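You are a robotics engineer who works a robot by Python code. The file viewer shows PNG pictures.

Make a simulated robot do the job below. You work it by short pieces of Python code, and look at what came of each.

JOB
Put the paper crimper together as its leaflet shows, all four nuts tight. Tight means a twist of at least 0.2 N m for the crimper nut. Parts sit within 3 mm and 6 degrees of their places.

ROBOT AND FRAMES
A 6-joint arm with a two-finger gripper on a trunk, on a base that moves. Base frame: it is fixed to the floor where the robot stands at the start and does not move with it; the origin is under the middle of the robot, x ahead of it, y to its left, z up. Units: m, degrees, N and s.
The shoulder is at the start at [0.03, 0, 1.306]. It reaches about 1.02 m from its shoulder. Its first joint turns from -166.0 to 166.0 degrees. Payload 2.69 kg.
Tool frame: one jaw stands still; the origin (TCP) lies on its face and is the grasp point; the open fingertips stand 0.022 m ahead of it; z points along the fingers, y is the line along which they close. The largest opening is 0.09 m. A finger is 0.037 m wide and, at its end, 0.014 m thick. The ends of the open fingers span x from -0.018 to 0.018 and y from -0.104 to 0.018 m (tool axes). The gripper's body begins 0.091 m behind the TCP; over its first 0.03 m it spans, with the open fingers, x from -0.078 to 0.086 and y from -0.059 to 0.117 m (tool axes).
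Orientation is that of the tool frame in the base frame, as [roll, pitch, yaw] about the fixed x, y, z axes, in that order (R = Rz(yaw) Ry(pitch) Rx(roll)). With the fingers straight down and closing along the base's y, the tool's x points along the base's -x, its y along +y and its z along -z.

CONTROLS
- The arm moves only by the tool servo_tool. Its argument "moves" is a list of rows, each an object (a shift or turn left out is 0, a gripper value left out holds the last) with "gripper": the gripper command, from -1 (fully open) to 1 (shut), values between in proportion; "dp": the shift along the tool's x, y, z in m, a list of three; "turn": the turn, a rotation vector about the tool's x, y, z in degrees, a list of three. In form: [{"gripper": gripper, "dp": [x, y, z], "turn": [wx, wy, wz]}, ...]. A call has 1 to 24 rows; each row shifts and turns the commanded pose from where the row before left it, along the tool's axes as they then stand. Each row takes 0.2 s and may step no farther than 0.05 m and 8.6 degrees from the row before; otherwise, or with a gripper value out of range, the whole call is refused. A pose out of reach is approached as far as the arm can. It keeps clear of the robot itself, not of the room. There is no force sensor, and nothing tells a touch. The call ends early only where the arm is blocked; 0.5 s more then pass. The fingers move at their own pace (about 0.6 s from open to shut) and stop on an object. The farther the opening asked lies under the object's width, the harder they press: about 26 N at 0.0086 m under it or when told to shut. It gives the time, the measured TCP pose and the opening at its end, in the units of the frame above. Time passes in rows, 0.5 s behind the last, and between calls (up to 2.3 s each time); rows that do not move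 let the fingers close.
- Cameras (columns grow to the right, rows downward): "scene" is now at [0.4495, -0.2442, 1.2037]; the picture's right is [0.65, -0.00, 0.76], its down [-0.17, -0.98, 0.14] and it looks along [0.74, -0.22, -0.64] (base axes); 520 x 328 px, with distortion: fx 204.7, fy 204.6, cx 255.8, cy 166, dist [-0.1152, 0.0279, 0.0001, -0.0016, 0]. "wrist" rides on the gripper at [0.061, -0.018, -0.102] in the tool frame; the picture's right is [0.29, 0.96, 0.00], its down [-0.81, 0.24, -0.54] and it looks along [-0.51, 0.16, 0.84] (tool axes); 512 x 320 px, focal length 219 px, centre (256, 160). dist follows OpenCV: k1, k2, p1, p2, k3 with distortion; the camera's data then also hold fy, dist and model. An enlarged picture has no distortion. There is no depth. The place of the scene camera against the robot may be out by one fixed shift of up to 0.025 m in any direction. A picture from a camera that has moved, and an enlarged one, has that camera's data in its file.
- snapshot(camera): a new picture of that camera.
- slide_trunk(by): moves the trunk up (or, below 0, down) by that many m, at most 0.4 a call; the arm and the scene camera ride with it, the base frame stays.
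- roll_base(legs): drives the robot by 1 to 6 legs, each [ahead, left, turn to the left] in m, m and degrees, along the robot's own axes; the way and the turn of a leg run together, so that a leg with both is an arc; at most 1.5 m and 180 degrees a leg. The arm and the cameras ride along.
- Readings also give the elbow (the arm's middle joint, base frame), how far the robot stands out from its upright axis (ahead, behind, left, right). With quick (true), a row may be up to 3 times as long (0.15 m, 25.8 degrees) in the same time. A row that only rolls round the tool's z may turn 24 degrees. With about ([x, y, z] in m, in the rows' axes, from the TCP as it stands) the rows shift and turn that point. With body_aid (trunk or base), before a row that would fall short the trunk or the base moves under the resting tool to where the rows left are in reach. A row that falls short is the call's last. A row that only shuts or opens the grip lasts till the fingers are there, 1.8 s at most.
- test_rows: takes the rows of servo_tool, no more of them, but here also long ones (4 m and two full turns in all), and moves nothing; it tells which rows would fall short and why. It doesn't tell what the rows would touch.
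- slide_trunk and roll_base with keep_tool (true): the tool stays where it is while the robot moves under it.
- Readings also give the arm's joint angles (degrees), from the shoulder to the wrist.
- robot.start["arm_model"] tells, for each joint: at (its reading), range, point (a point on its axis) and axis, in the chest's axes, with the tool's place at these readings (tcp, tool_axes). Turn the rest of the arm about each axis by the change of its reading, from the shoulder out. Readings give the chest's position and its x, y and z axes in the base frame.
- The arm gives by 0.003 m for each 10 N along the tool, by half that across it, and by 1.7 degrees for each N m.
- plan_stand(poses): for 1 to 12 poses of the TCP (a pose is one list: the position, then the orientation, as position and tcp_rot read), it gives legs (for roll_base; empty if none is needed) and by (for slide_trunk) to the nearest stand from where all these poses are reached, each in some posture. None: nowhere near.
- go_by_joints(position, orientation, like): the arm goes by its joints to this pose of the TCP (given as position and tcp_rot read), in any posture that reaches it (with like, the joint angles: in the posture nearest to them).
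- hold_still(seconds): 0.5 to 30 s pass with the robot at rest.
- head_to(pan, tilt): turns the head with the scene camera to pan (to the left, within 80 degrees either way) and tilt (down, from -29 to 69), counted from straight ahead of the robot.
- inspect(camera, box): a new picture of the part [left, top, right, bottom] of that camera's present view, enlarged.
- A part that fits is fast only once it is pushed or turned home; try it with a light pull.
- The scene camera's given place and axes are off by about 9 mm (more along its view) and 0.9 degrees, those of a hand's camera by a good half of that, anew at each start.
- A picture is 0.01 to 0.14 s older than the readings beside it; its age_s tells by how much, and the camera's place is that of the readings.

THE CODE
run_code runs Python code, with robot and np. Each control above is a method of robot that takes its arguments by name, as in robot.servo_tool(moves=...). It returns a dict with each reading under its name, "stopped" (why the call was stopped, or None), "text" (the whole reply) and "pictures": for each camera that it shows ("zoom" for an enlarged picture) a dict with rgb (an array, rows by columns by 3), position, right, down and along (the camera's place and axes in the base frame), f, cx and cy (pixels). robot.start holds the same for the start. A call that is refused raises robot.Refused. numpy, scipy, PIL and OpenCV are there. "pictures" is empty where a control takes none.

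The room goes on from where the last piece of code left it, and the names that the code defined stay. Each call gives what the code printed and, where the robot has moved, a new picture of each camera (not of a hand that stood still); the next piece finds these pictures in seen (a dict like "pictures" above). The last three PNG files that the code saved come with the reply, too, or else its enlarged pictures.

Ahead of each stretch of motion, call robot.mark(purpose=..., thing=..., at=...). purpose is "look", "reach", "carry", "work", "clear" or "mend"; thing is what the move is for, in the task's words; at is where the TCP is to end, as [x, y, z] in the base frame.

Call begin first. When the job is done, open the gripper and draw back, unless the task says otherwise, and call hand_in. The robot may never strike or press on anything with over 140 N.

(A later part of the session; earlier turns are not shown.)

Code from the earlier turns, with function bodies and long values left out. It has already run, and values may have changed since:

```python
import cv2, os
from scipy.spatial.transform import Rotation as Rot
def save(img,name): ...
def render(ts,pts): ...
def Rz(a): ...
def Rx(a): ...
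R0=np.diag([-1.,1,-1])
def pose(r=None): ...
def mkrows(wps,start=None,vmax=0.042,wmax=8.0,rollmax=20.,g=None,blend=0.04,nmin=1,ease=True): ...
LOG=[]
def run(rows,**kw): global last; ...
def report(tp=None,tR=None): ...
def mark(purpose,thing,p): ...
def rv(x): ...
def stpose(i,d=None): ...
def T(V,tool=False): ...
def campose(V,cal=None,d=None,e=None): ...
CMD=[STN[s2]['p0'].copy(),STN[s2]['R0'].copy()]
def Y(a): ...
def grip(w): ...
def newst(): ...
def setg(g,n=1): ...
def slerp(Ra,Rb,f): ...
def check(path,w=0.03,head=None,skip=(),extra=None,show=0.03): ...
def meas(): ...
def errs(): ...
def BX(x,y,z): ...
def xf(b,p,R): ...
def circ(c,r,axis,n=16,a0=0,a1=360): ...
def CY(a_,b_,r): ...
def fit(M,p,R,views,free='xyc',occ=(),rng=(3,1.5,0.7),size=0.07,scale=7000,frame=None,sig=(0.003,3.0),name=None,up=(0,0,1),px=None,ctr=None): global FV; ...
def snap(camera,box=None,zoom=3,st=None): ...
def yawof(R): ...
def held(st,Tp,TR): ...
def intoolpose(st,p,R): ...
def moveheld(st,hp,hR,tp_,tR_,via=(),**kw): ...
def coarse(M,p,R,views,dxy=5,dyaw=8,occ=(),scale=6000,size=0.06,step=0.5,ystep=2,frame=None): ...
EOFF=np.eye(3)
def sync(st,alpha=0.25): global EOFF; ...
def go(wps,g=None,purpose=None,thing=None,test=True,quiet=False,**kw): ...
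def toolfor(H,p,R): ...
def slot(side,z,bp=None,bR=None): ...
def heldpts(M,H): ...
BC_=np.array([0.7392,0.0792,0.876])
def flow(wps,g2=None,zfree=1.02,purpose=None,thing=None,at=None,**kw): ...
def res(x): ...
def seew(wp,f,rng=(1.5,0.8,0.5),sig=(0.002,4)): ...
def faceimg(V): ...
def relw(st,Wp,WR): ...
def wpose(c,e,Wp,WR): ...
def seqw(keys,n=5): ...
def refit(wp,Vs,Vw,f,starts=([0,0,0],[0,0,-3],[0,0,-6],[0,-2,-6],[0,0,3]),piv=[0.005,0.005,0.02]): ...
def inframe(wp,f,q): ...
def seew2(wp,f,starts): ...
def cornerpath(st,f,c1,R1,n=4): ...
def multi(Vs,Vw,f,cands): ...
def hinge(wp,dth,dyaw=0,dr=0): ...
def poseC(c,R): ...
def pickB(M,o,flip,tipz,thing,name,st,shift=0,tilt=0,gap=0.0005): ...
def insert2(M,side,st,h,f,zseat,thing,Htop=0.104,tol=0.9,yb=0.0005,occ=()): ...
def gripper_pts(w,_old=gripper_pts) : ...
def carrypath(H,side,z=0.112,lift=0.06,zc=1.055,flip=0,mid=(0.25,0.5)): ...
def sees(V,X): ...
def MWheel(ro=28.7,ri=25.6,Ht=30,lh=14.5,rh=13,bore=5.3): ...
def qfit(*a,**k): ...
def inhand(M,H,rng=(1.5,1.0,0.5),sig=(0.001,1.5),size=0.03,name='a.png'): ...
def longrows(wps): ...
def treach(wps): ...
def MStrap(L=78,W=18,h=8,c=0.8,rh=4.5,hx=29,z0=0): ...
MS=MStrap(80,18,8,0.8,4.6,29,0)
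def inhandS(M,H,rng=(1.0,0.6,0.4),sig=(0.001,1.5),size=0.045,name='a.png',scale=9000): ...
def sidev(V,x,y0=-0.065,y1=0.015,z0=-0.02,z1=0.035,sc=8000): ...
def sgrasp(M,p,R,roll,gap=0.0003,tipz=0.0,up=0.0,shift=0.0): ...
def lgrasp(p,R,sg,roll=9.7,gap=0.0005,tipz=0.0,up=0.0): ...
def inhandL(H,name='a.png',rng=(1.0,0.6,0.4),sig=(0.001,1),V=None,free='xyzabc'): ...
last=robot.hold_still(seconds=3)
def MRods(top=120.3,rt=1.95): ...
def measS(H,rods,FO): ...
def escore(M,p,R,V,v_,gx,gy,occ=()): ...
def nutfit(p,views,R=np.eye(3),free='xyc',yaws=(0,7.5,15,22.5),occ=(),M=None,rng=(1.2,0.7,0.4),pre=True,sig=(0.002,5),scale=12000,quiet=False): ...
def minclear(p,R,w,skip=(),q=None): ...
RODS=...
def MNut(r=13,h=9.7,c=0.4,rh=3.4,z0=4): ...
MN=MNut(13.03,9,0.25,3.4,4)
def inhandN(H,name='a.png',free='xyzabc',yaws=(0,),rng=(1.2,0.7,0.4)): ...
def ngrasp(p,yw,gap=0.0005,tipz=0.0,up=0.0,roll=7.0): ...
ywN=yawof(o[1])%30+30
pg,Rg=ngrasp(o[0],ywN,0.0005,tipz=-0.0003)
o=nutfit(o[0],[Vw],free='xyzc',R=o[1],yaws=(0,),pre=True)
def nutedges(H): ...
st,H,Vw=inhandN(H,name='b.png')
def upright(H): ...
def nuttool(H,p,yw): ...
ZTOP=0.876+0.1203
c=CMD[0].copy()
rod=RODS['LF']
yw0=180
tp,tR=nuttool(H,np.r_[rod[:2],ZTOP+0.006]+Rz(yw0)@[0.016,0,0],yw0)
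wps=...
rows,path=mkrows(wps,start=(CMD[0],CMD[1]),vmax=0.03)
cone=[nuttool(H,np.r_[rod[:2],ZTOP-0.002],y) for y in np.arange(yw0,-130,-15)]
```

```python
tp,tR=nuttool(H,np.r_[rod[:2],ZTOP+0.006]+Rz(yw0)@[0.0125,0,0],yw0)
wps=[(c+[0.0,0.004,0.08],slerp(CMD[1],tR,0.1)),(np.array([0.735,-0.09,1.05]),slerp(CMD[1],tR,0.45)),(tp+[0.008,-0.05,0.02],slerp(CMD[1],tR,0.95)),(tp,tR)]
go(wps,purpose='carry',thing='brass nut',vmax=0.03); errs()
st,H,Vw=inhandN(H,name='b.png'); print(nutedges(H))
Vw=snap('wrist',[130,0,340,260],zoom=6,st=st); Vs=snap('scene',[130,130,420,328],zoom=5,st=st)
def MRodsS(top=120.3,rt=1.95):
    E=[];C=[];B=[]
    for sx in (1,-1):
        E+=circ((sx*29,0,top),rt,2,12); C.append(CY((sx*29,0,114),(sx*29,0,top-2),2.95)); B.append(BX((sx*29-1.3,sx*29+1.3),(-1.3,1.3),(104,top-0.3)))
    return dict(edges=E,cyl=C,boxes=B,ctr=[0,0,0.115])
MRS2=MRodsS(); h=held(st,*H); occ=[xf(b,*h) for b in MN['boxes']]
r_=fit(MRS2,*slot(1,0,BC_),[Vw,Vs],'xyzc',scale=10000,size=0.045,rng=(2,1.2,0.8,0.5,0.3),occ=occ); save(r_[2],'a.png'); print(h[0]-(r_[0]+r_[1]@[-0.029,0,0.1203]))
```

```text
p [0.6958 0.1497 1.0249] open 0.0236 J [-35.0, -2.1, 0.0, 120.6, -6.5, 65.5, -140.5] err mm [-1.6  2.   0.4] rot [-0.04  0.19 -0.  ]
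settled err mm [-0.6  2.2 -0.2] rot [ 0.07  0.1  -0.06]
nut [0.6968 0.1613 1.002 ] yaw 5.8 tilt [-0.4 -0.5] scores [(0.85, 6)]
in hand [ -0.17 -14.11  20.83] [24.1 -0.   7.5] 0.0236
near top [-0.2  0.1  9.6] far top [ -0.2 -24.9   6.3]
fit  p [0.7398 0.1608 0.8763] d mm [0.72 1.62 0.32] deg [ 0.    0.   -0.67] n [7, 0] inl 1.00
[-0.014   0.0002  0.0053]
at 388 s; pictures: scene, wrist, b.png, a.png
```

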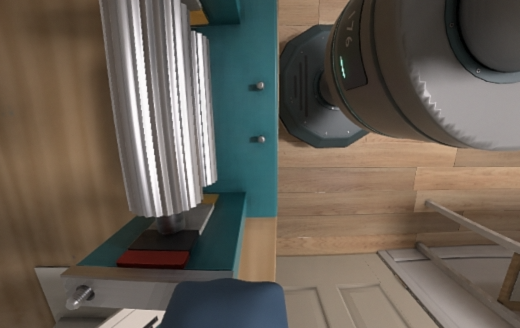

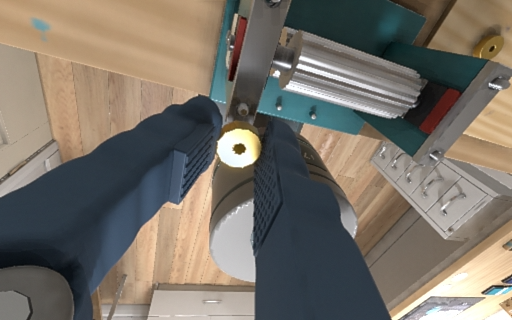

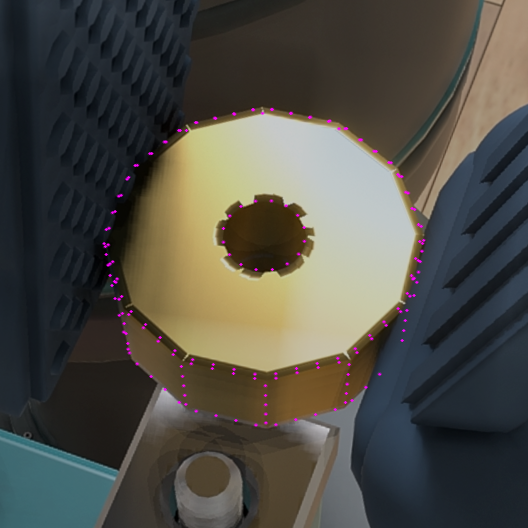

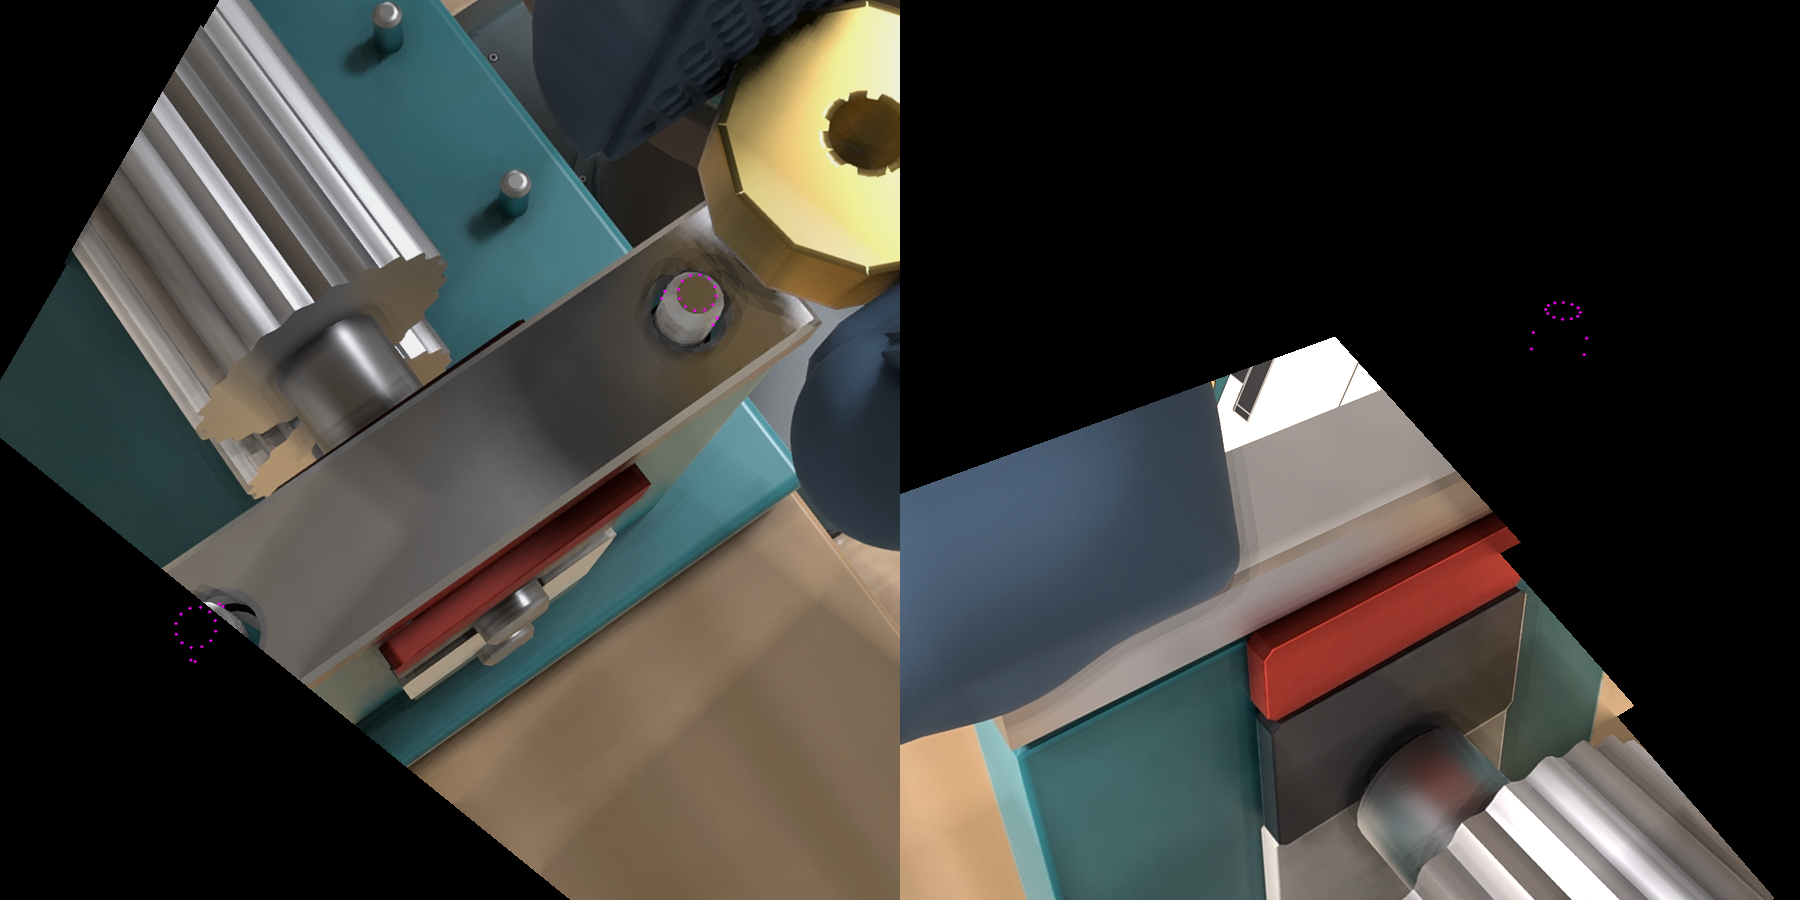

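```python
def MRod1(rt=1.95):
    return dict(edges=circ((0,0,0),rt,2,16),cyl=[CY((0,0,-6),(0,0,-2),2.95)],boxes=[BX((-1.3,1.3),(-1.3,1.3),(-10,-0.3))],ctr=[0,0,-0.002])
MR1=MRod1()
Vs=snap('scene',[40,200,320,328],zoom=5,st=st)
def strapfit(sp,views,occ,rng=(2,1.2,0.7,0.4),pre=True):
    p,R=sp[:2]
    if pre: p,R=coarse(MS,p,R,views,dxy=3,dyaw=1.5,ystep=0.75,occ=occ)
    return fit(MS,p,R,views,'xyzc',scale=9000,size=0.048,rng=rng,occ=occ,name='strap')
s_=strapfit(slot(1,0.1054,BC_),[Vw,Vs],occ,rng=(1.2,0.7,0.4)); save(s_[2],'a.png')
g=r_[0]+r_[1]@[-0.029,0,0.1203]; cw=campose(Vw)[0]; g=g+(cw-g)/(cw-g)[2]*(s_[0][2]+0.0149-g[2])
r1=fit(MR1,g,np.eye(3),[Vw],'xy',scale=25000,size=0.01,rng=(0.6,0.4,0.25)); save(r1[2],'b.png')
RO=s_[1].T@(r1[0]-s_[0]); print('rod in strap',RO,'nut-rod',h[0]-r1[0])
```

```text
fit strap p [0.7388 0.1609 0.9807] d mm [ 0.73  0.15 -0.7 ] deg [0.   0.   0.21] n [203, 210] inl 0.99
fit  p [0.7106 0.161  0.9956] d mm [0.22 0.13 0.  ] deg [0. 0. 0.] n [12] inl 1.00
rod in strap [-0.0282  0.0004  0.0149] nut-rod [-0.0138  0.0003  0.0064]
at 388 s; pictures: a.png, b.png
```

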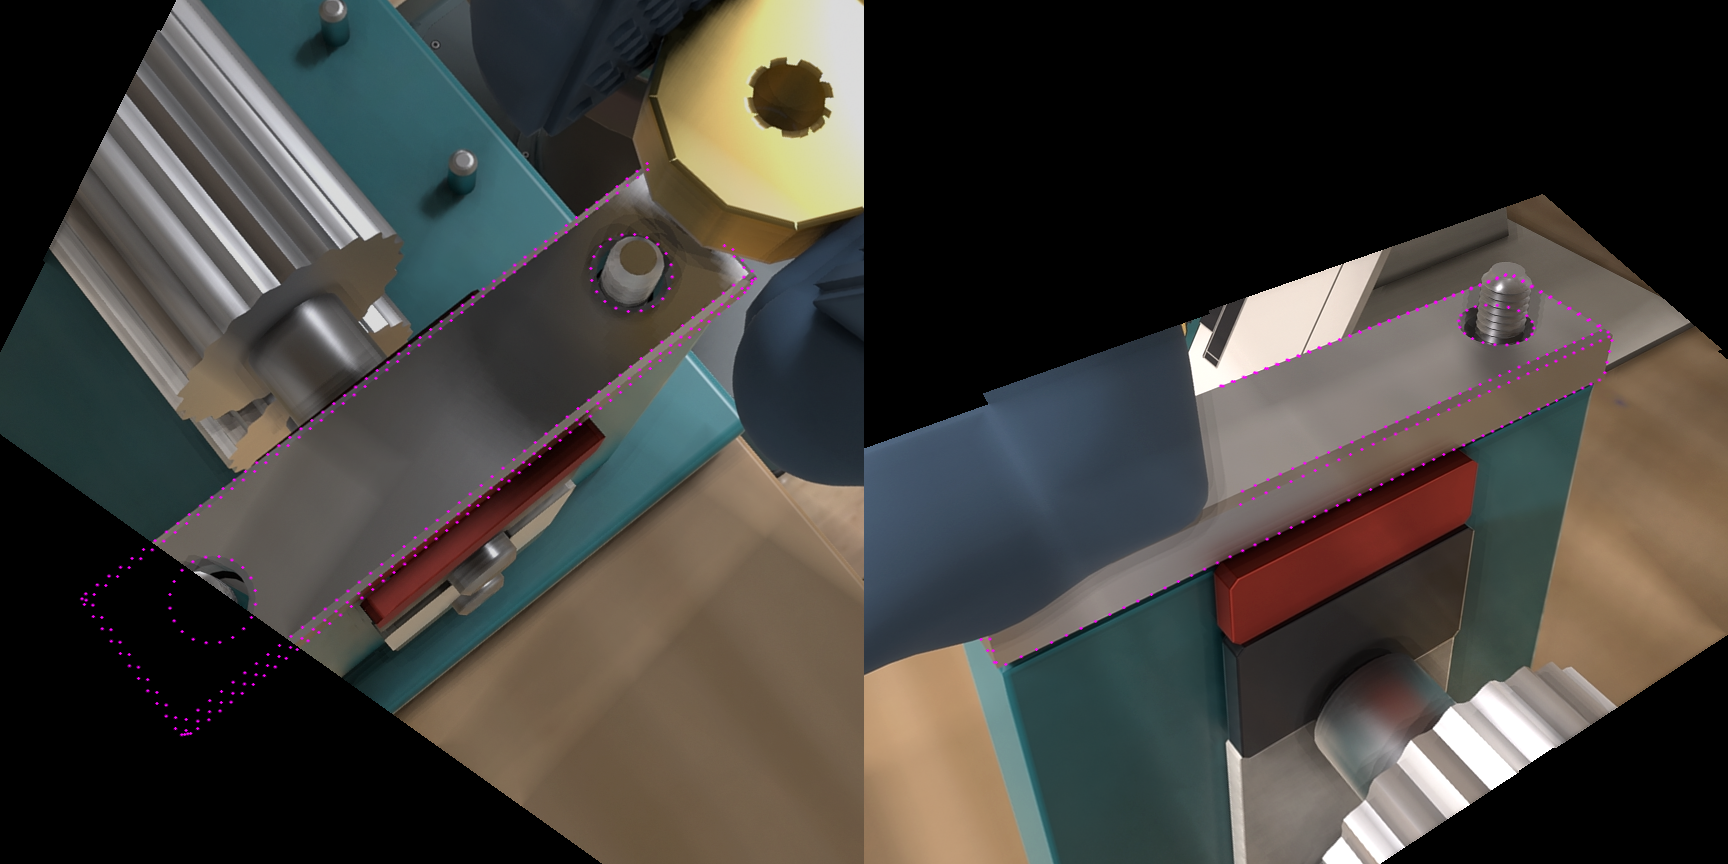

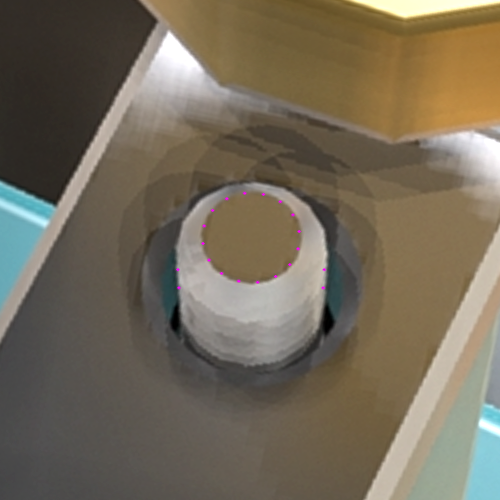

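```python
def movenut(st,H,pts,yw=None,**kw):
    """nut origin along pts, axis upright, keeping the present heading"""
    Hu=upright(H); hp,hR=held(st,*Hu); yw=yawof(hR) if yw is None else yw
    return moveheld(st,hp,hR,pts[-1],Rz(yw),via=[(q,Rz(yw)) for q in pts[:-1]],**kw)
def measN(H,sp,RO,sbox=[40,180,460,328],free='xyzabc',yaws=(0,),rng=(1.2,0.7,0.4)):
    st=newst(); Vw=snap('wrist',[130,0,340,260],zoom=6,st=st); Vs=snap('scene',sbox,zoom=4,st=st)
    p,R=held(st,*H); hh=nutfit(p,[Vw],R=R,free=free,yaws=yaws,pre=False,rng=rng,sig=(0.001,2)); H=intoolpose(st,*hh[:2]); occ=[xf(b,*hh[:2]) for b in MN['boxes']]
    s_=strapfit(sp,[Vw,Vs],occ,rng=(1.2,0.7,0.4)); rod=s_[0]+s_[1]@RO
    save(np.hstack([np.pad(hh[2],((0,s_[2].shape[0]-hh[2].shape[0]),(0,0),(0,0)))[:,:,:],s_[2]])[:,:1990] if False else np.hstack([cv2.resize(hh[2],(600,600)),cv2.resize(s_[2],(1200,600),interpolation=cv2.INTER_AREA)]),'a.png')
    print('in hand',np.round(H[0]*1000,2),nutedges(H),'open',last['opening'],'| nut-rod mm',np.round((hh[0]-rod)*1000,2)); return st,H,s_[:2],rod,hh[:2]
rod=r1[0]
movenut(st,H,[rod+[-0.002,0,0.005],rod+[0,0,0.0018]],purpose='carry',thing='brass nut',vmax=0.006,blend=0.003); errs()
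st,H,sp,rod,hh=measN(H,s_[:2],RO)
```

```text
p [0.7108 0.1493 1.0208] open 0.0236 J [-34.0, 0.1, 0.0, 119.0, -7.0, 65.3, -141.3] err mm [ 0.  -0.4  0.9] rot [-0.13 -0.32  0.06]
settled err mm [-0.1 -0.6 -0. ] rot [-0.11 -0.18 -0.04]
nut [0.7106 0.1604 0.9974] yaw 5.2 tilt [-1.  -0.8] scores [(0.85, 5)]
fit strap p [0.738  0.1602 0.9808] d mm [ 0.23 -0.16  0.06] deg [0.   0.   0.73] n [239, 131] inl 0.99
in hand [ -0.11 -14.11  20.81] near top [-0.3  0.2  9.8] far top [ -0.3 -24.7   6.1] open 0.0236 | nut-rod mm [0.83 0.02 1.71]
at 389 s; pictures: scene, wrist, a.png
```

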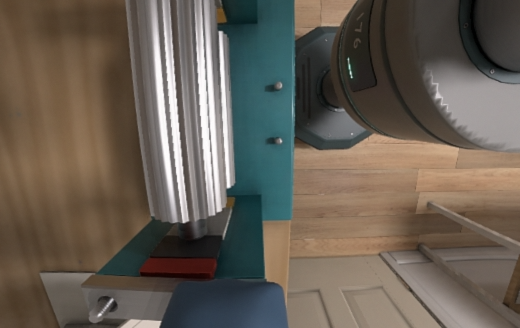

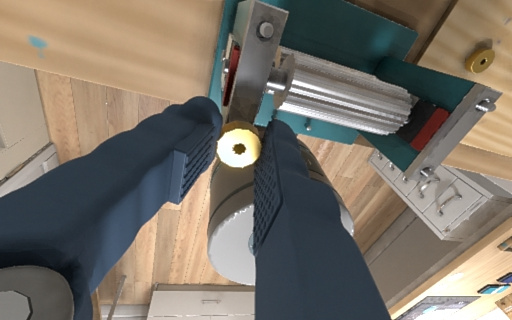

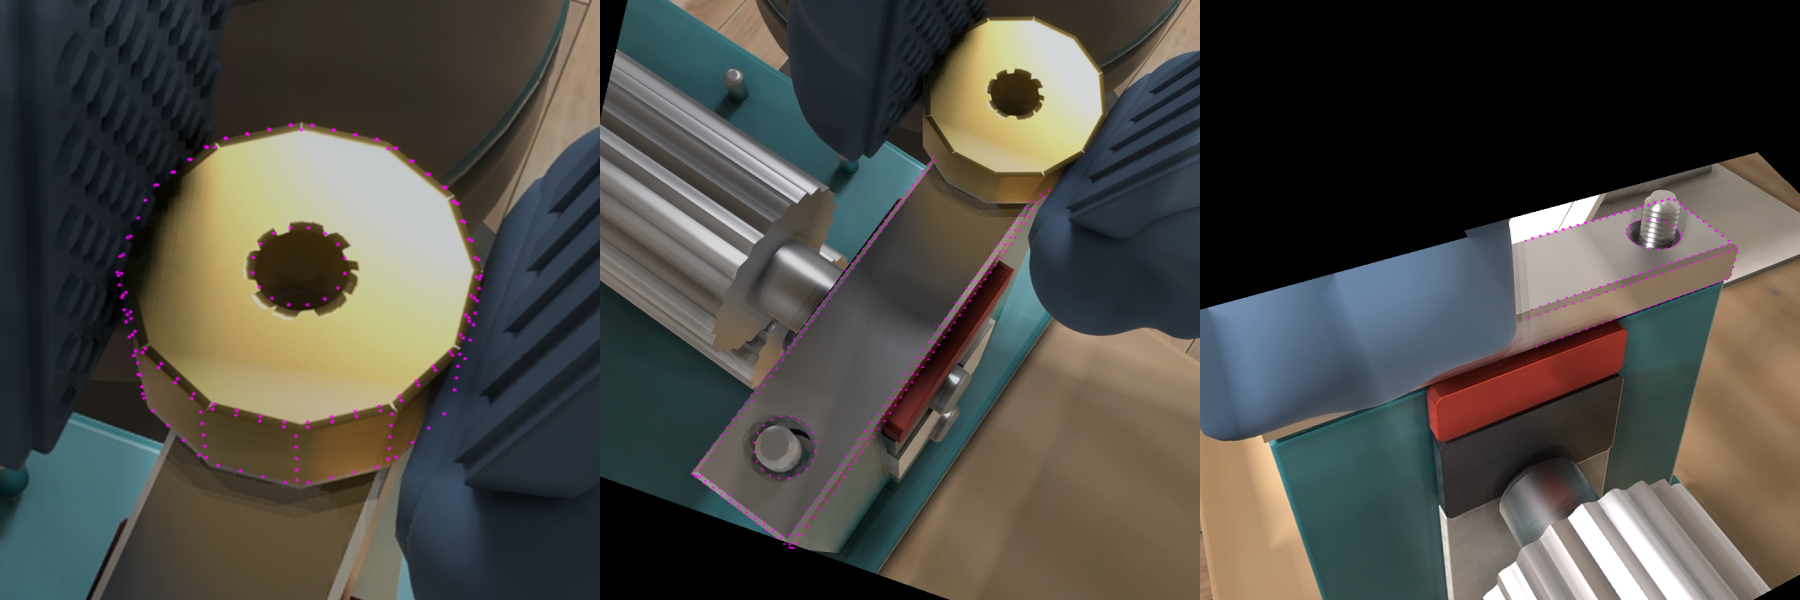

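```python
movenut(st,H,[rod+[0.0002,0,-0.003]],purpose='carry',thing='brass nut',vmax=0.003); errs()
st,H,sp,rod,hh=measN(H,sp,RO)
```

```text
p [0.7118 0.1497 1.0163] open 0.0236 J [-33.9, 1.1, 0.0, 118.6, -6.9, 66.0, -141.4] err mm [1.4 0.2 1. ] rot [-0.01  0.03  0.11]
settled err mm [ 1.4 -0.4  0.4] rot [-0.01  0.09 -0.03]
nut [0.7111 0.16   0.9926] yaw 5.4 tilt [ 0.1 -0.4] scores [(0.87, 5)]
fit strap p [0.7389 0.1601 0.9804] d mm [-0.08 -0.14 -0.37] deg [0.   0.   0.73] n [232, 114] inl 0.99
in hand [ -0.34 -14.12  21.3 ] near top [-0.5  0.3 10.4] far top [ -0.6 -24.6   6.5] open 0.0236 | nut-rod mm [ 0.36 -0.31 -2.67]
at 390 s; pictures: scene, wrist, a.png
```

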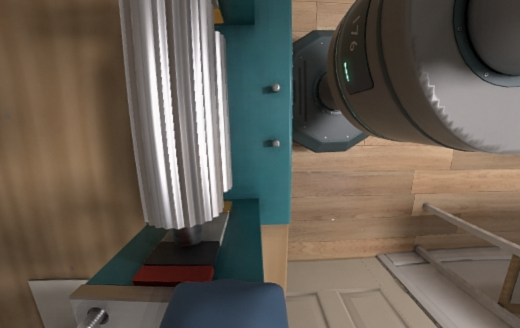

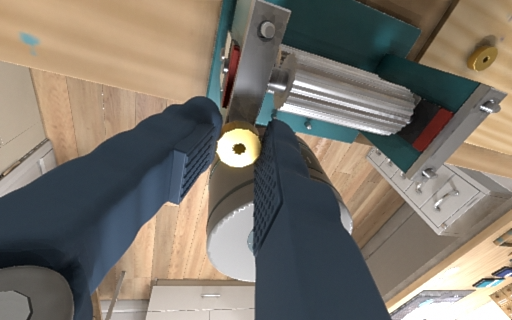

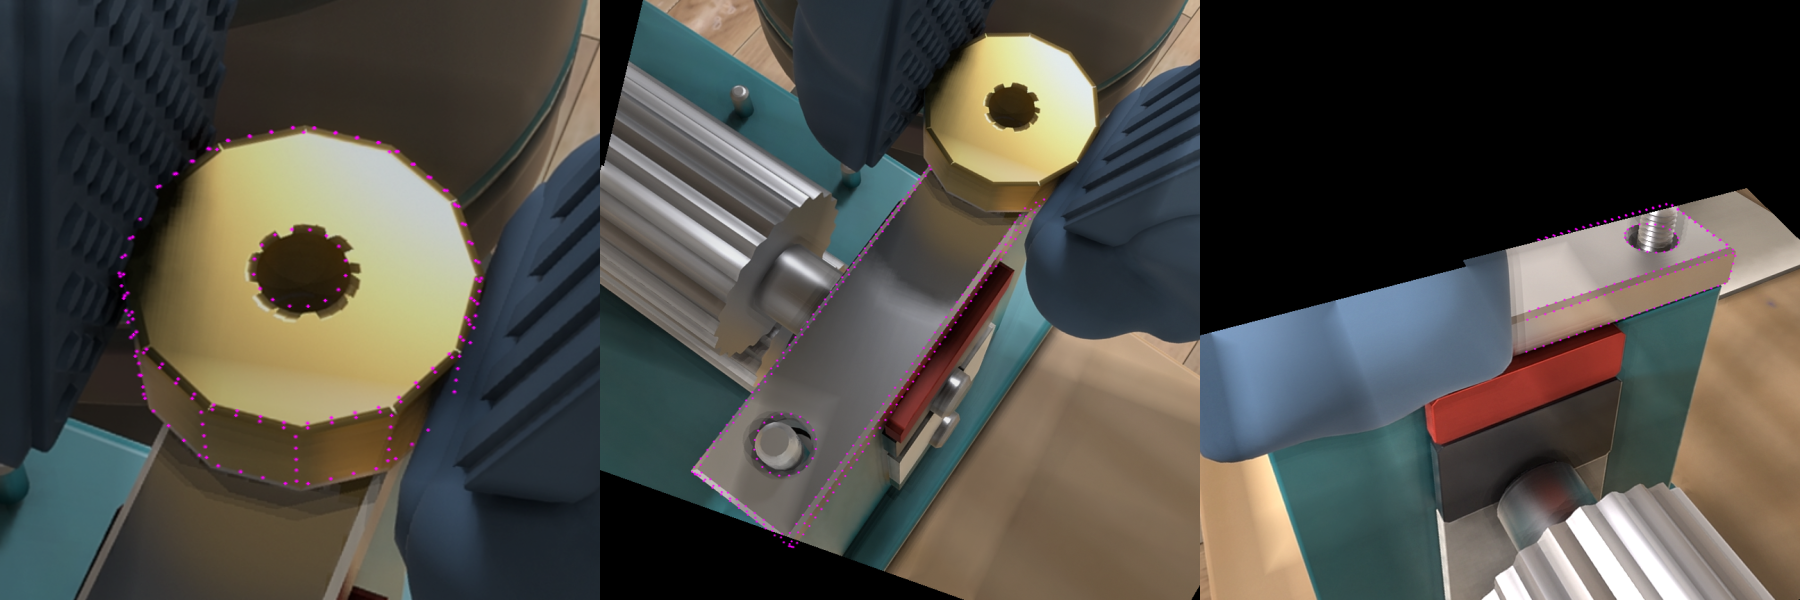

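```python
go([(CMD[0]+[-0.0005,0,-0.0017],CMD[1])],purpose='carry',thing='brass nut',vmax=0.002); errs()
st,H,sp,rod,hh=measN(H,sp,RO)
```

```text
p [0.7118 0.1498 1.0163] open 0.0236 J [-34.0, 1.1, 0.0, 118.7, -7.0, 65.9, -141.2] err mm [1.8 0.3 2.7] rot [-0.01 -0.07  0.11]
settled err mm [1.  0.2 2.4] rot [-0.06  0.03  0.1 ]
nut [0.7101 0.1607 0.9925] yaw 6.0 tilt [-0.7 -1.6] scores [(0.88, 6)]
fit strap p [0.7385 0.1605 0.9814] d mm [0.06 0.42 1.04] deg [ 0.    0.   -0.62] n [208, 117] inl 0.98
in hand [ -0.45 -14.32  21.74] near top [-0.8  0.3 11.1] far top [ -0.9 -24.5   6.7] open 0.0236 | nut-rod mm [-0.22  0.05 -3.88]
at 390 s; pictures: scene, wrist, a.png
```

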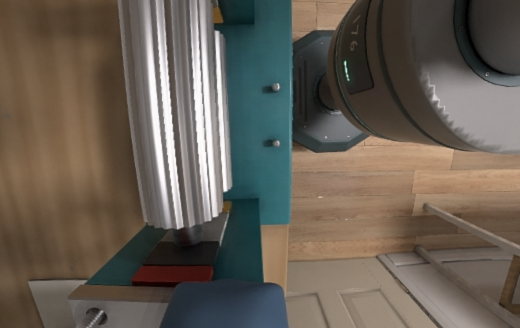

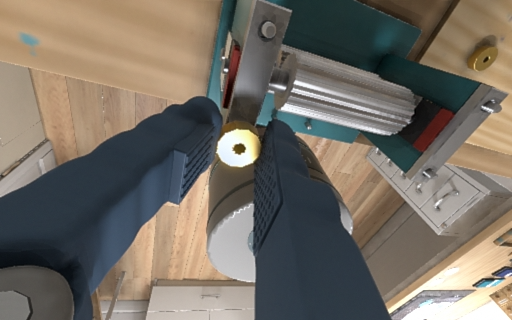

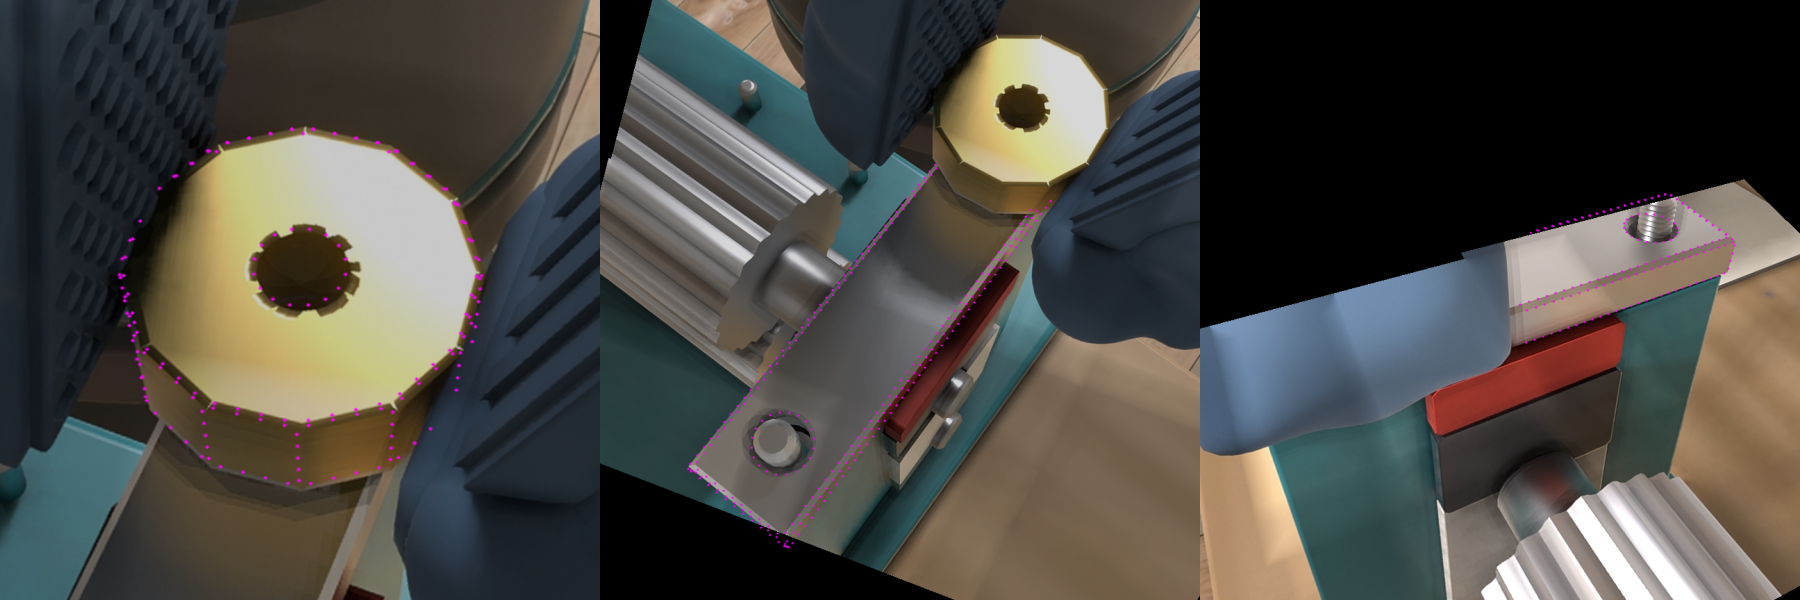

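```python
Hn=upright((np.array([-0.0002,-0.0141,0.0208]),Rx(7.3).T@R0.T if False else intoolpose(st,hh[0],np.eye(3))[1]))
print(Hn[1][:,2])
def conerows(axis,Hn,yw0,yw1,z0,z1,step=8.3,g=None):
    n=int(np.ceil(abs(yw1-yw0)/step+1.0)); w=np.ones(n); w[0]=0.55; w[-1]=0.45; u=np.cumsum(w)/w.sum()
    pc,Rc=CMD[0],CMD[1]@EOFF; rows=[]; path=[]
    p0,_=toolfor(Hn,np.r_[axis[:2],z0],Rz(yw0)); off=CMD[0]-p0
    for k,s in enumerate(u):
        p,R=toolfor(Hn,np.r_[axis[:2],z0+(z1-z0)*s],Rz(yw0+(yw1-yw0)*s)); p=p+off*max(0,1-(k+1)/5); path.append((p,R)); R=R@EOFF
        rows.append({'dp':[float(x) for x in Rc.T@(p-pc)],'turn':[float(x) for x in np.degrees(Rot.from_matrix(Rc.T@R).as_rotvec())]}); pc,Rc=p,R
    if g is not None: rows[0]['gripper']=g
    return rows,path,off
ywc=yawof(CMD[1]@Hn[1]); zc=(CMD[0]+CMD[1]@Hn[0])[2]; print(ywc%360,zc)
AX=np.array([0.7102,0.1601])
rows,path,off=conerows(AX,Hn,ywc%360,-110,zc+0.0005,zc-0.0002); print(len(rows),off,max(np.linalg.norm(r['turn']) for r in rows))
print(robot.test_rows(moves=rows[:24])['text'])
mark('work','brass nut',path[-1][0]); r=run(rows); CMD[0],CMD[1]=path[-1]; report(*CMD); errs()
for l in LOG[-2:]: print(l['position'],l['opening'])
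st,H,sp,rod,hh=measN((Hn[0],H[1]),sp,RO,yaws=(0,10,20))
```

```text
[-0.0156  0.1469 -0.989 ]
179.88743613246484 0.9909713487401616
36 [-0.0008  0.0003 -0.0005] 8.282498175213572
every row is in reach
p [0.7202 0.1575 1.0139] open 0.0236 J [-34.6, -2.5, 0.0, 122.7, -8.8, 56.2, 150.7] err mm [-0.5  0.6  0.5] rot [0.08 0.23 0.2 ]
settled err mm [-0.6  0.2  1. ] rot [0.15 0.41 0.05]
[0.7195, -0.0788, 1.0162] 0.0236
[0.7311, -0.0945, 1.0139] 0.0236
nut [0.7093 0.1607 0.991 ] yaw 16.2 tilt [1.1 0.4] scores [(0.79, 16), (0.76, 21), (0.59, 6)]
fit strap p [0.7371 0.1608 0.9812] d mm [ 0.13 -0.19 -0.21] deg [ 0.    0.   -0.08] n [156, 16] inl 0.98
in hand [  0.05 -14.44  21.7 ] near top [ 0.   0.  10.8] far top [  0.  -24.9   6.9] open 0.0236 | nut-rod mm [ 0.38 -0.3  -5.16]
at 398 s; pictures: scene, wrist, a.png
```

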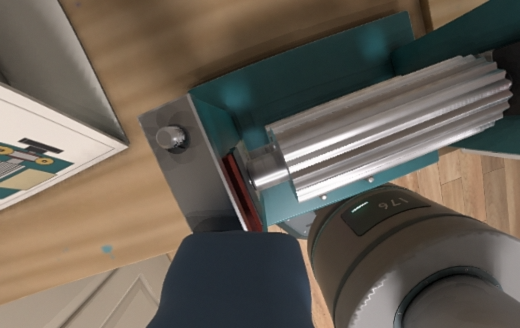

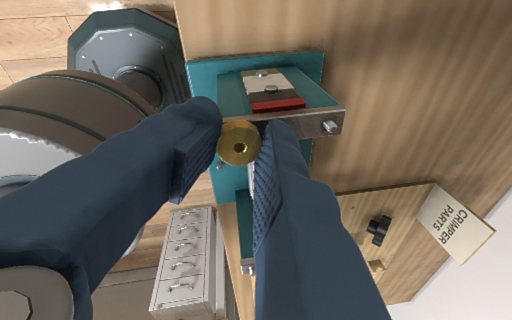

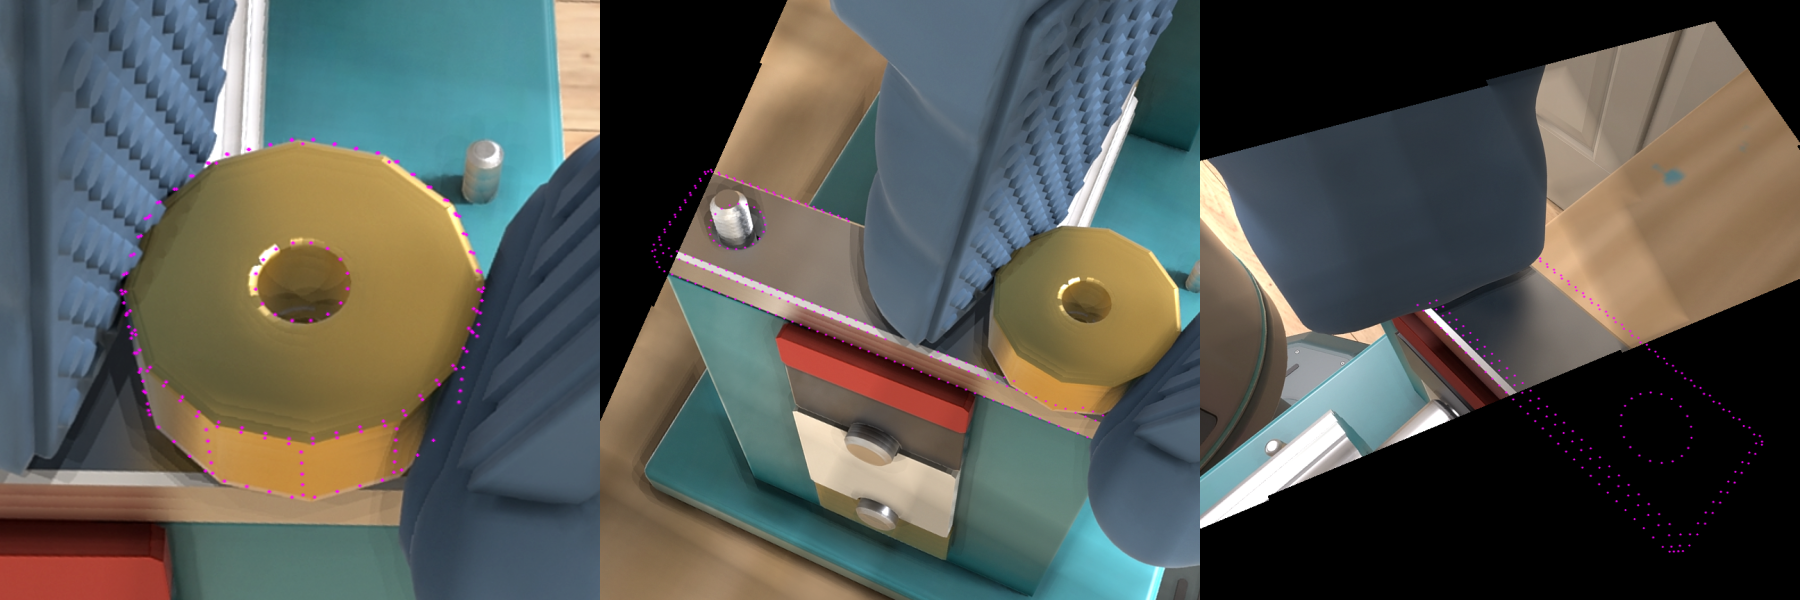

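```python
Vh=snap('wrist',[205,110,275,180],zoom=6,st=st)
def holeview(V,hh,sc=60000,half=0.006):
    p,R=hh; c=p+R@[0,0,0.013]; cw=campose(V)[0]; u=(cw-c); sl=np.linalg.norm(u[:2])/u[2]; u[2]=0; u/=np.linalg.norm(u); v=np.cross([0,0,1],u)
    N=int(2*half*sc); U,W_=np.meshgrid(np.arange(N),np.arange(N))
    P=c+((U/sc-half)[...,None]*v)+((W_/sc-half)[...,None]*u); im=render(T(V),P).astype(np.float32)
    im=np.clip(im*(230/np.percentile(im,99)),0,255).astype(np.uint8).copy()
    for d in range(5,11):
        y=int((half+(d/1000*sl-0.00195))*sc); cv2.line(im,(N//2+110,y),(N//2+140,y),(0,255,255),1); cv2.putText(im,str(d),(N//2+145,y+5),0,0.5,(0,255,255),1)
    cv2.circle(im,(N//2,N//2),int(0.0034*sc),(255,0,255),1)
    return im
save(holeview(Vh,hh),'a.png')
```

```text
at 398 s; pictures: a.png
```

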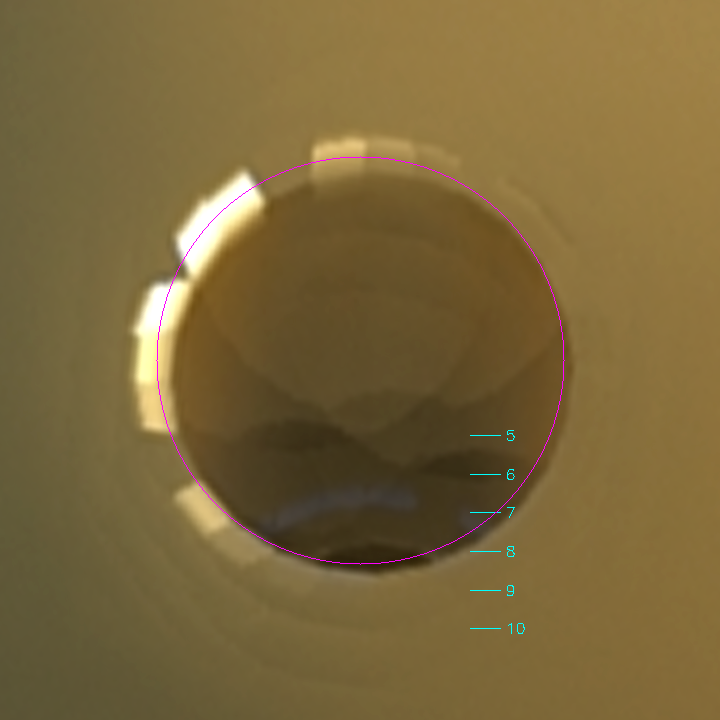

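```python
ZS=0.9893  # strap top
def orbit(axis,yw0,yw1,r0,r1,z0,z1,rmid=None,zmid=None,step=22.0,lean0=0.0,g=None,nblend=3):
    """upright tool circling the rod: r = distance from the fixed pad to the rod's axis"""
    ys=[]; leans=[]; y=yw0; sg=np.sign(yw1-yw0)
    if lean0:
        for l_,dy in ((lean0*0.55,2.0),(0,6.5)): y+=sg*dy; ys.append(y); leans.append(l_)
    n=max(1,int(np.ceil(abs(yw1-y)/step+(0.9 if not lean0 else 0.9)))); w=np.ones(n)
    if n>=3: w[0]=0.6; w[-1]=0.5
    for s in np.cumsum(w)/w.sum(): ys.append(y+(yw1-y)*s); leans.append(0)
    N=len(ys); pc,Rc=CMD[0],CMD[1]@EOFF; rows=[]; path=[]
    def P(yw,r,z,l_):
        R=Rz(yw)@Rx(l_)@R0; tip=np.r_[axis[:2],z-0.022]+Rz(yw)@[0,r+0.0127*np.tan(np.radians(l_)),0]; return tip-R@[0,0,0.022],R
    off=CMD[0]-P(yw0,r0,z0,lean0)[0]
    for k,(yw,l_) in enumerate(zip(ys,leans)):
        s=(k+1)/N; r=r0+(r1-r0)*s; z=z0+(z1-z0)*s; m=min(1,(k+1)/1.3,(N-1-k)/1.5)
        if rmid: r=r+(rmid-r)*m
        if zmid: z=z+(zmid-z)*m
        p,R=P(yw,r,z,l_); p=p+off*max(0,1-(k+1)/nblend); path.append((p,R))
        Rr=R@EOFF; t=np.degrees(Rot.from_matrix(Rc.T@Rr).as_rotvec())
        if np.linalg.norm(t)>8.5: t[:2]=0; Rr=Rc@rv(np.radians(t)); path[-1]=(p,Rr@EOFF.T)
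        rows.append({'dp':[float(x) for x in Rc.T@(p-pc)],'turn':[float(x) for x in t]}); pc,Rc=p,Rr
    if g is not None:
        for r_ in rows: r_['gripper']=float(g)
    return rows,path,off
def dorows(rows,path,purpose,thing):
    tx=robot.test_rows(moves=rows[:24])['text']
    if 'every row is in reach' not in tx: print(tx); raise RuntimeError('reach')
    mark(purpose,thing,path[-1][0]); r=run(rows)
    if r['stopped']: CMD[0],CMD[1]=pose(); raise RuntimeError('stopped')
    CMD[0],CMD[1]=path[-1][0].copy(),path[-1][1].copy(); report(*CMD)
print(np.round(np.degrees(Rot.from_matrix(EOFF).as_rotvec()),2))
ywn=yawof(hh[1])%30+180; yw_now=yawof(CMD[1]@Hn[1]); lean=np.degrees(np.arccos(-CMD[1][2,2])); print(ywn,yw_now,lean)
rows,path,off=orbit(AX,yw_now,ywn,0.0128,0.0138,CMD[0][2],ZS+0.022+0.0015,rmid=0.018,zmid=ZS+0.022+0.004,lean0=lean); print(len(rows),off,[np.round(r['turn'],1).tolist() for r in rows[:4]],np.round(np.degrees(Rot.from_matrix(path[-1][1]@Y(ywn).T).as_rotvec()),2))
check(path,0.038,show=0.012); print(robot.test_rows(moves=rows)['text'])
```

```text
[-0.02 -0.16 -0.04]
196.19584464835376 -109.99999999999997 8.492855343648788
17 [-0.0003  0.0007  0.0002] [[3.8, 1.1, -1.9], [4.6, 0.3, -6.5], [0.0, 0.0, -12.7], [0.0, 0.0, -21.1]] [-0.1  -0.13  0.  ]
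J range [ -34.   -3.  118.   -4.   57. -166.] [-29.   1. 124.   0.  61. 143.]
[(('fix', 'sL:0'), 2, 16), (('fix', 'sL:1'), 3, 16), (('mov', 'sL:0'), 3, 10), (('mov', 'sL:1'), 3, 10), (('fix', 'rL:1'), 9, 16), (('fix', 'rL:5'), 9, 16), (('fix', 'rod2'), 10, 16), (('mov', 'rL:3'), 10, 11), (('mov', 'rL:5'), 10, 10), (('mov', 'rL:1'), 10, 9), (('fix', 'rL:0'), 10, 16), (('fix', 'rL:4'), 10, 16), (('mov', 'rL:2'), 11, 11), (('mov', 'rL:4'), 11, 10), (('mov', 'rL:0'), 11, 9), (('fix', 'rL:3'), 12, 0), (('fix', 'fL:0'), 12, 16)]
every row is in reach
at 398 s; pictures: scene, wrist
```

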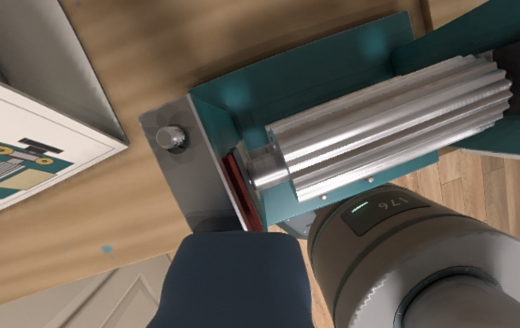

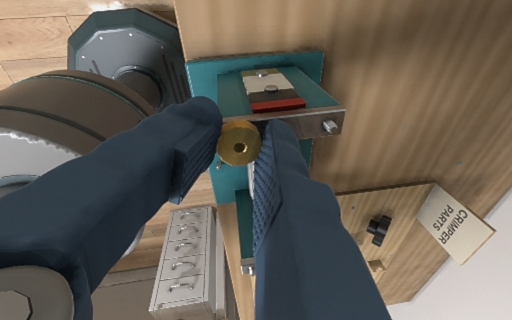

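```python
mark('work','brass nut',path[-1][0]); setg(grip(0.037))
dorows(rows,path,'work','brass nut'); errs()
def measF(npose,sp,RO,yaws=(0,10,20),sbox=[40,180,460,328],hole=True):
    """nut on the rod (free or held), fitted upright"""
    st=newst(); Vw=snap('wrist',[130,0,340,260],zoom=6,st=st); Vs=snap('scene',sbox,zoom=4,st=st)
    occ=[xf(b,*npose[:2]) for b in MN['boxes']]
    s_=strapfit(sp,[Vw,Vs],occ,rng=(1.2,0.7,0.4)); rod=s_[0]+s_[1]@RO
    g=np.r_[rod[:2],rod[2]+(npose[0][2]-(sp[0]+sp[1]@RO)[2])]
    hh=nutfit(g,[Vw],R=Rz(yawof(npose[1])),free='xyc',yaws=yaws,pre=False,rng=(1.5,0.8,0.4),sig=(0.002,6))
    cw=campose(Vw)[0]; c=hh[0]+[0,0,0.011]; u=(cw-c)/(cw-c)[2]; dz=(rod[:2]-hh[0][:2])@u[:2]/(u[:2]@u[:2]); p=hh[0]+u*dz
    pt,Rt=stpose(st); Hc=intoolpose(st,p,hh[1])
    print('gap over strap %.2f mm | side miss %.2f | in tool'%((p[2]-s_[0][2]-0.008)*1000,np.linalg.norm(p[:2]-rod[:2])*1000),np.round(Hc[0]*1000,1),'flat vs pad %.1f deg'%((yawof(hh[1])-yawof(Rt@R0.T)+15)%30-15),'| tips over strap %.1f'%((pt[2]-0.022-s_[0][2]-0.008)*1000),'open',last['opening'],'rod',np.round(rod,4))
    save(np.hstack([cv2.resize(hh[2],(500,500)),cv2.resize(holeview(Vw,(p,hh[1])),(500,500),interpolation=cv2.INTER_AREA),cv2.resize(s_[2],(1000,500),interpolation=cv2.INTER_AREA)[:,:990]]),'a.png')
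    return st,(p,hh[1]),s_[:2],rod
st,npose,sp,rod=measF(hh,sp,RO)
```

```text
p [0.7215 0.1566 1.0147] open 0.0368 J [-34.8, -2.6, 0.0, 122.8, -9.3, 56.0, 151.2] err mm [ 0.9 -0.3  1.3] rot [ 0.04 -0.18  0.1 ]
Traceback (most recent call last):
  File "code253", line 2, in <module>
    dorows(rows,path,'work','brass nut'); errs()
    ~~~~~~^^^^^^^^^^^^^^^^^^^^^^^^^^^^^^
  File "code252", line 28, in dorows
    mark(purpose,thing,path[-1][0]); r=run(rows)
                                       ~~~^^^^^^
  File "code23", line 43, in run
    r=robot.servo_tool(moves=rows[i:i+m],**kw); last=r; LOG.append({a:b for a,b in r.items() if a!='pictures'})
Refused: row 3 steps farther than a row can; nothing moved
at 399 s; pictures: scene, wrist
```

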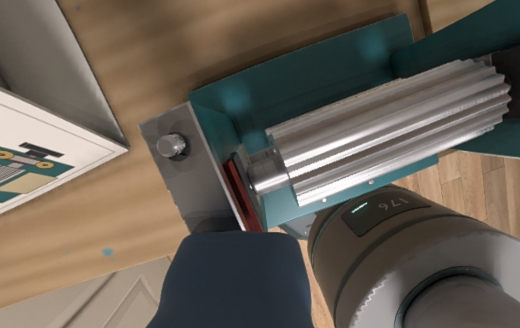

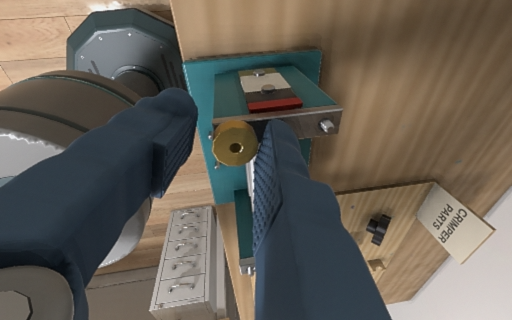

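```python
def spin(pre,dyaw,post,r,step=23.0,g=None,purpose='work',thing='brass nut',gpost=None,dry=False):
    """pre/post: lists of TCP poses (one row each); between them a pure roll by dyaw about the point r behind the fixed pad"""
    A=np.array([0,-r,0.]); pc,Rc=CMD[0].copy(),CMD[1]@EOFF; rows=[]; path=[]
    def add(p,R):
        nonlocal pc,Rc
        rows.append({'dp':[float(x) for x in Rc.T@(p+R@A-pc-Rc@A)],'turn':[float(x) for x in np.degrees(Rot.from_matrix(Rc.T@R).as_rotvec())]}); pc,Rc=p,R; path.append((p,R@EOFF.T))
    for p,R in pre: add(p,R@EOFF)
    if dyaw:
        n=int(np.ceil(abs(dyaw)/step+(0.9 if abs(dyaw)>30 else 0))); w=np.ones(n)
        if n>=3: w[0]=0.6; w[-1]=0.5
        for d in w/w.sum()*dyaw:
            R=Rc@Rz(-d); pc=pc+Rc@A-R@A; Rc=R; rows.append({'turn':[0.,0.,float(-d)]}); path.append((pc,R@EOFF.T))
    for p,R in post: add(p,R@EOFF)
    if g is not None: rows[0]['gripper']=float(g)
    if gpost is not None: rows.append({'gripper':float(gpost)})
    if dry: return rows,path
    mark(purpose,thing,path[-1][0]); r_=run(rows,about=[float(x) for x in A])
    if r_['stopped']: CMD[0],CMD[1]=pose(); raise RuntimeError('stopped')
    CMD[0],CMD[1]=path[-1][0].copy(),path[-1][1].copy(); report(*CMD); return rows,path
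def at(axis,yw,r,tip,lean=0.0):
    R=Rz(yw)@Rx(lean)@R0; q=np.r_[axis[:2],ZS+tip]+Rz(yw)@[0,r+0.0127*np.tan(np.radians(lean)),0]; return q-R@[0,0,0.022],R
EOFF=np.eye(3) if False else EOFF
Rv=lambda pose_:(pose_[0],pose_[1]@EOFF.T)   # so that the commanded z axis is truly vertical
pre=[at(AX,yw_now+1,0.0165,0.0036,lean*0.55),Rv(at(AX,yw_now+7,0.018,0.004))]
post=[Rv(at(AX,ywn,0.0138,0.0015))]
rows,path=spin(pre,ywn-yw_now-7,post,0.018,dry=True); print(len(rows),np.round(rows[1]['turn'],1),np.round(rows[-1]['turn'],2),np.round(rows[-1]['dp'],4))
spin(pre,ywn-yw_now-7,post,0.018); errs()
def measF(npose,sp,RO,yaws=(0,10,20),sbox=[40,180,460,328],hole=True):
    """nut on the rod (free or held), fitted upright"""
    st=newst(); Vw=snap('wrist',[130,0,340,260],zoom=6,st=st); Vs=snap('scene',sbox,zoom=4,st=st)
    occ=[xf(b,*npose[:2]) for b in MN['boxes']]
    s_=strapfit(sp,[Vw,Vs],occ,rng=(1.2,0.7,0.4)); rod=s_[0]+s_[1]@RO
    g=np.r_[rod[:2],rod[2]+(npose[0][2]-(sp[0]+sp[1]@RO)[2])]
    hh=nutfit(g,[Vw],R=Rz(yawof(npose[1])),free='xyc',yaws=yaws,pre=False,rng=(1.5,0.8,0.4),sig=(0.002,6))
    cw=campose(Vw)[0]; c=hh[0]+[0,0,0.011]; u=(cw-c)/(cw-c)[2]; dz=(rod[:2]-hh[0][:2])@u[:2]/(u[:2]@u[:2]); p=hh[0]+u*dz
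    pt,Rt=stpose(st); Hc=intoolpose(st,p,hh[1])
    print('gap over strap %.2f mm | side miss %.2f | in tool'%((p[2]-s_[0][2]-0.008)*1000,np.linalg.norm(p[:2]-rod[:2])*1000),np.round(Hc[0]*1000,1),'flat vs pad %.1f deg'%((yawof(hh[1])-yawof(Rt@R0.T)+15)%30-15),'| tips over strap %.1f'%((pt[2]-0.022-s_[0][2]-0.008)*1000),'open',last['opening'],'rod',np.round(rod,4))
    save(np.hstack([cv2.resize(hh[2],(500,500)),cv2.resize(holeview(Vw,(p,hh[1])),(500,500),interpolation=cv2.INTER_AREA),cv2.resize(s_[2],(1000,500),interpolation=cv2.INTER_AREA)[:,:990]]),'a.png')
    return st,(p,hh[1]),s_[:2],rod
st,npose,sp,rod=measF(hh,sp,RO)
```

```text
17 [ 4.7  0.4 -6. ] [0. 0. 0.] [ 0.     -0.0042  0.0025]
Traceback (most recent call last):
  File "code254", line 27, in <module>
    spin(pre,ywn-yw_now-7,post,0.018); errs()
    ~~~~^^^^^^^^^^^^^^^^^^^^^^^^^^^^^
  File "code254", line 17, in spin
    mark(purpose,thing,path[-1][0]); r_=run(rows,about=[float(x) for x in A])
                                        ~~~^^^^^^^^^^^^^^^^^^^^^^^^^^^^^^^^^^
  File "code23", line 43, in run
    r=robot.servo_tool(moves=rows[i:i+m],**kw); last=r; LOG.append({a:b for a,b in r.items() if a!='pictures'})
Refused: row 3 steps farther than a row can; nothing moved
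at 399 s; pictures: scene, wrist
```

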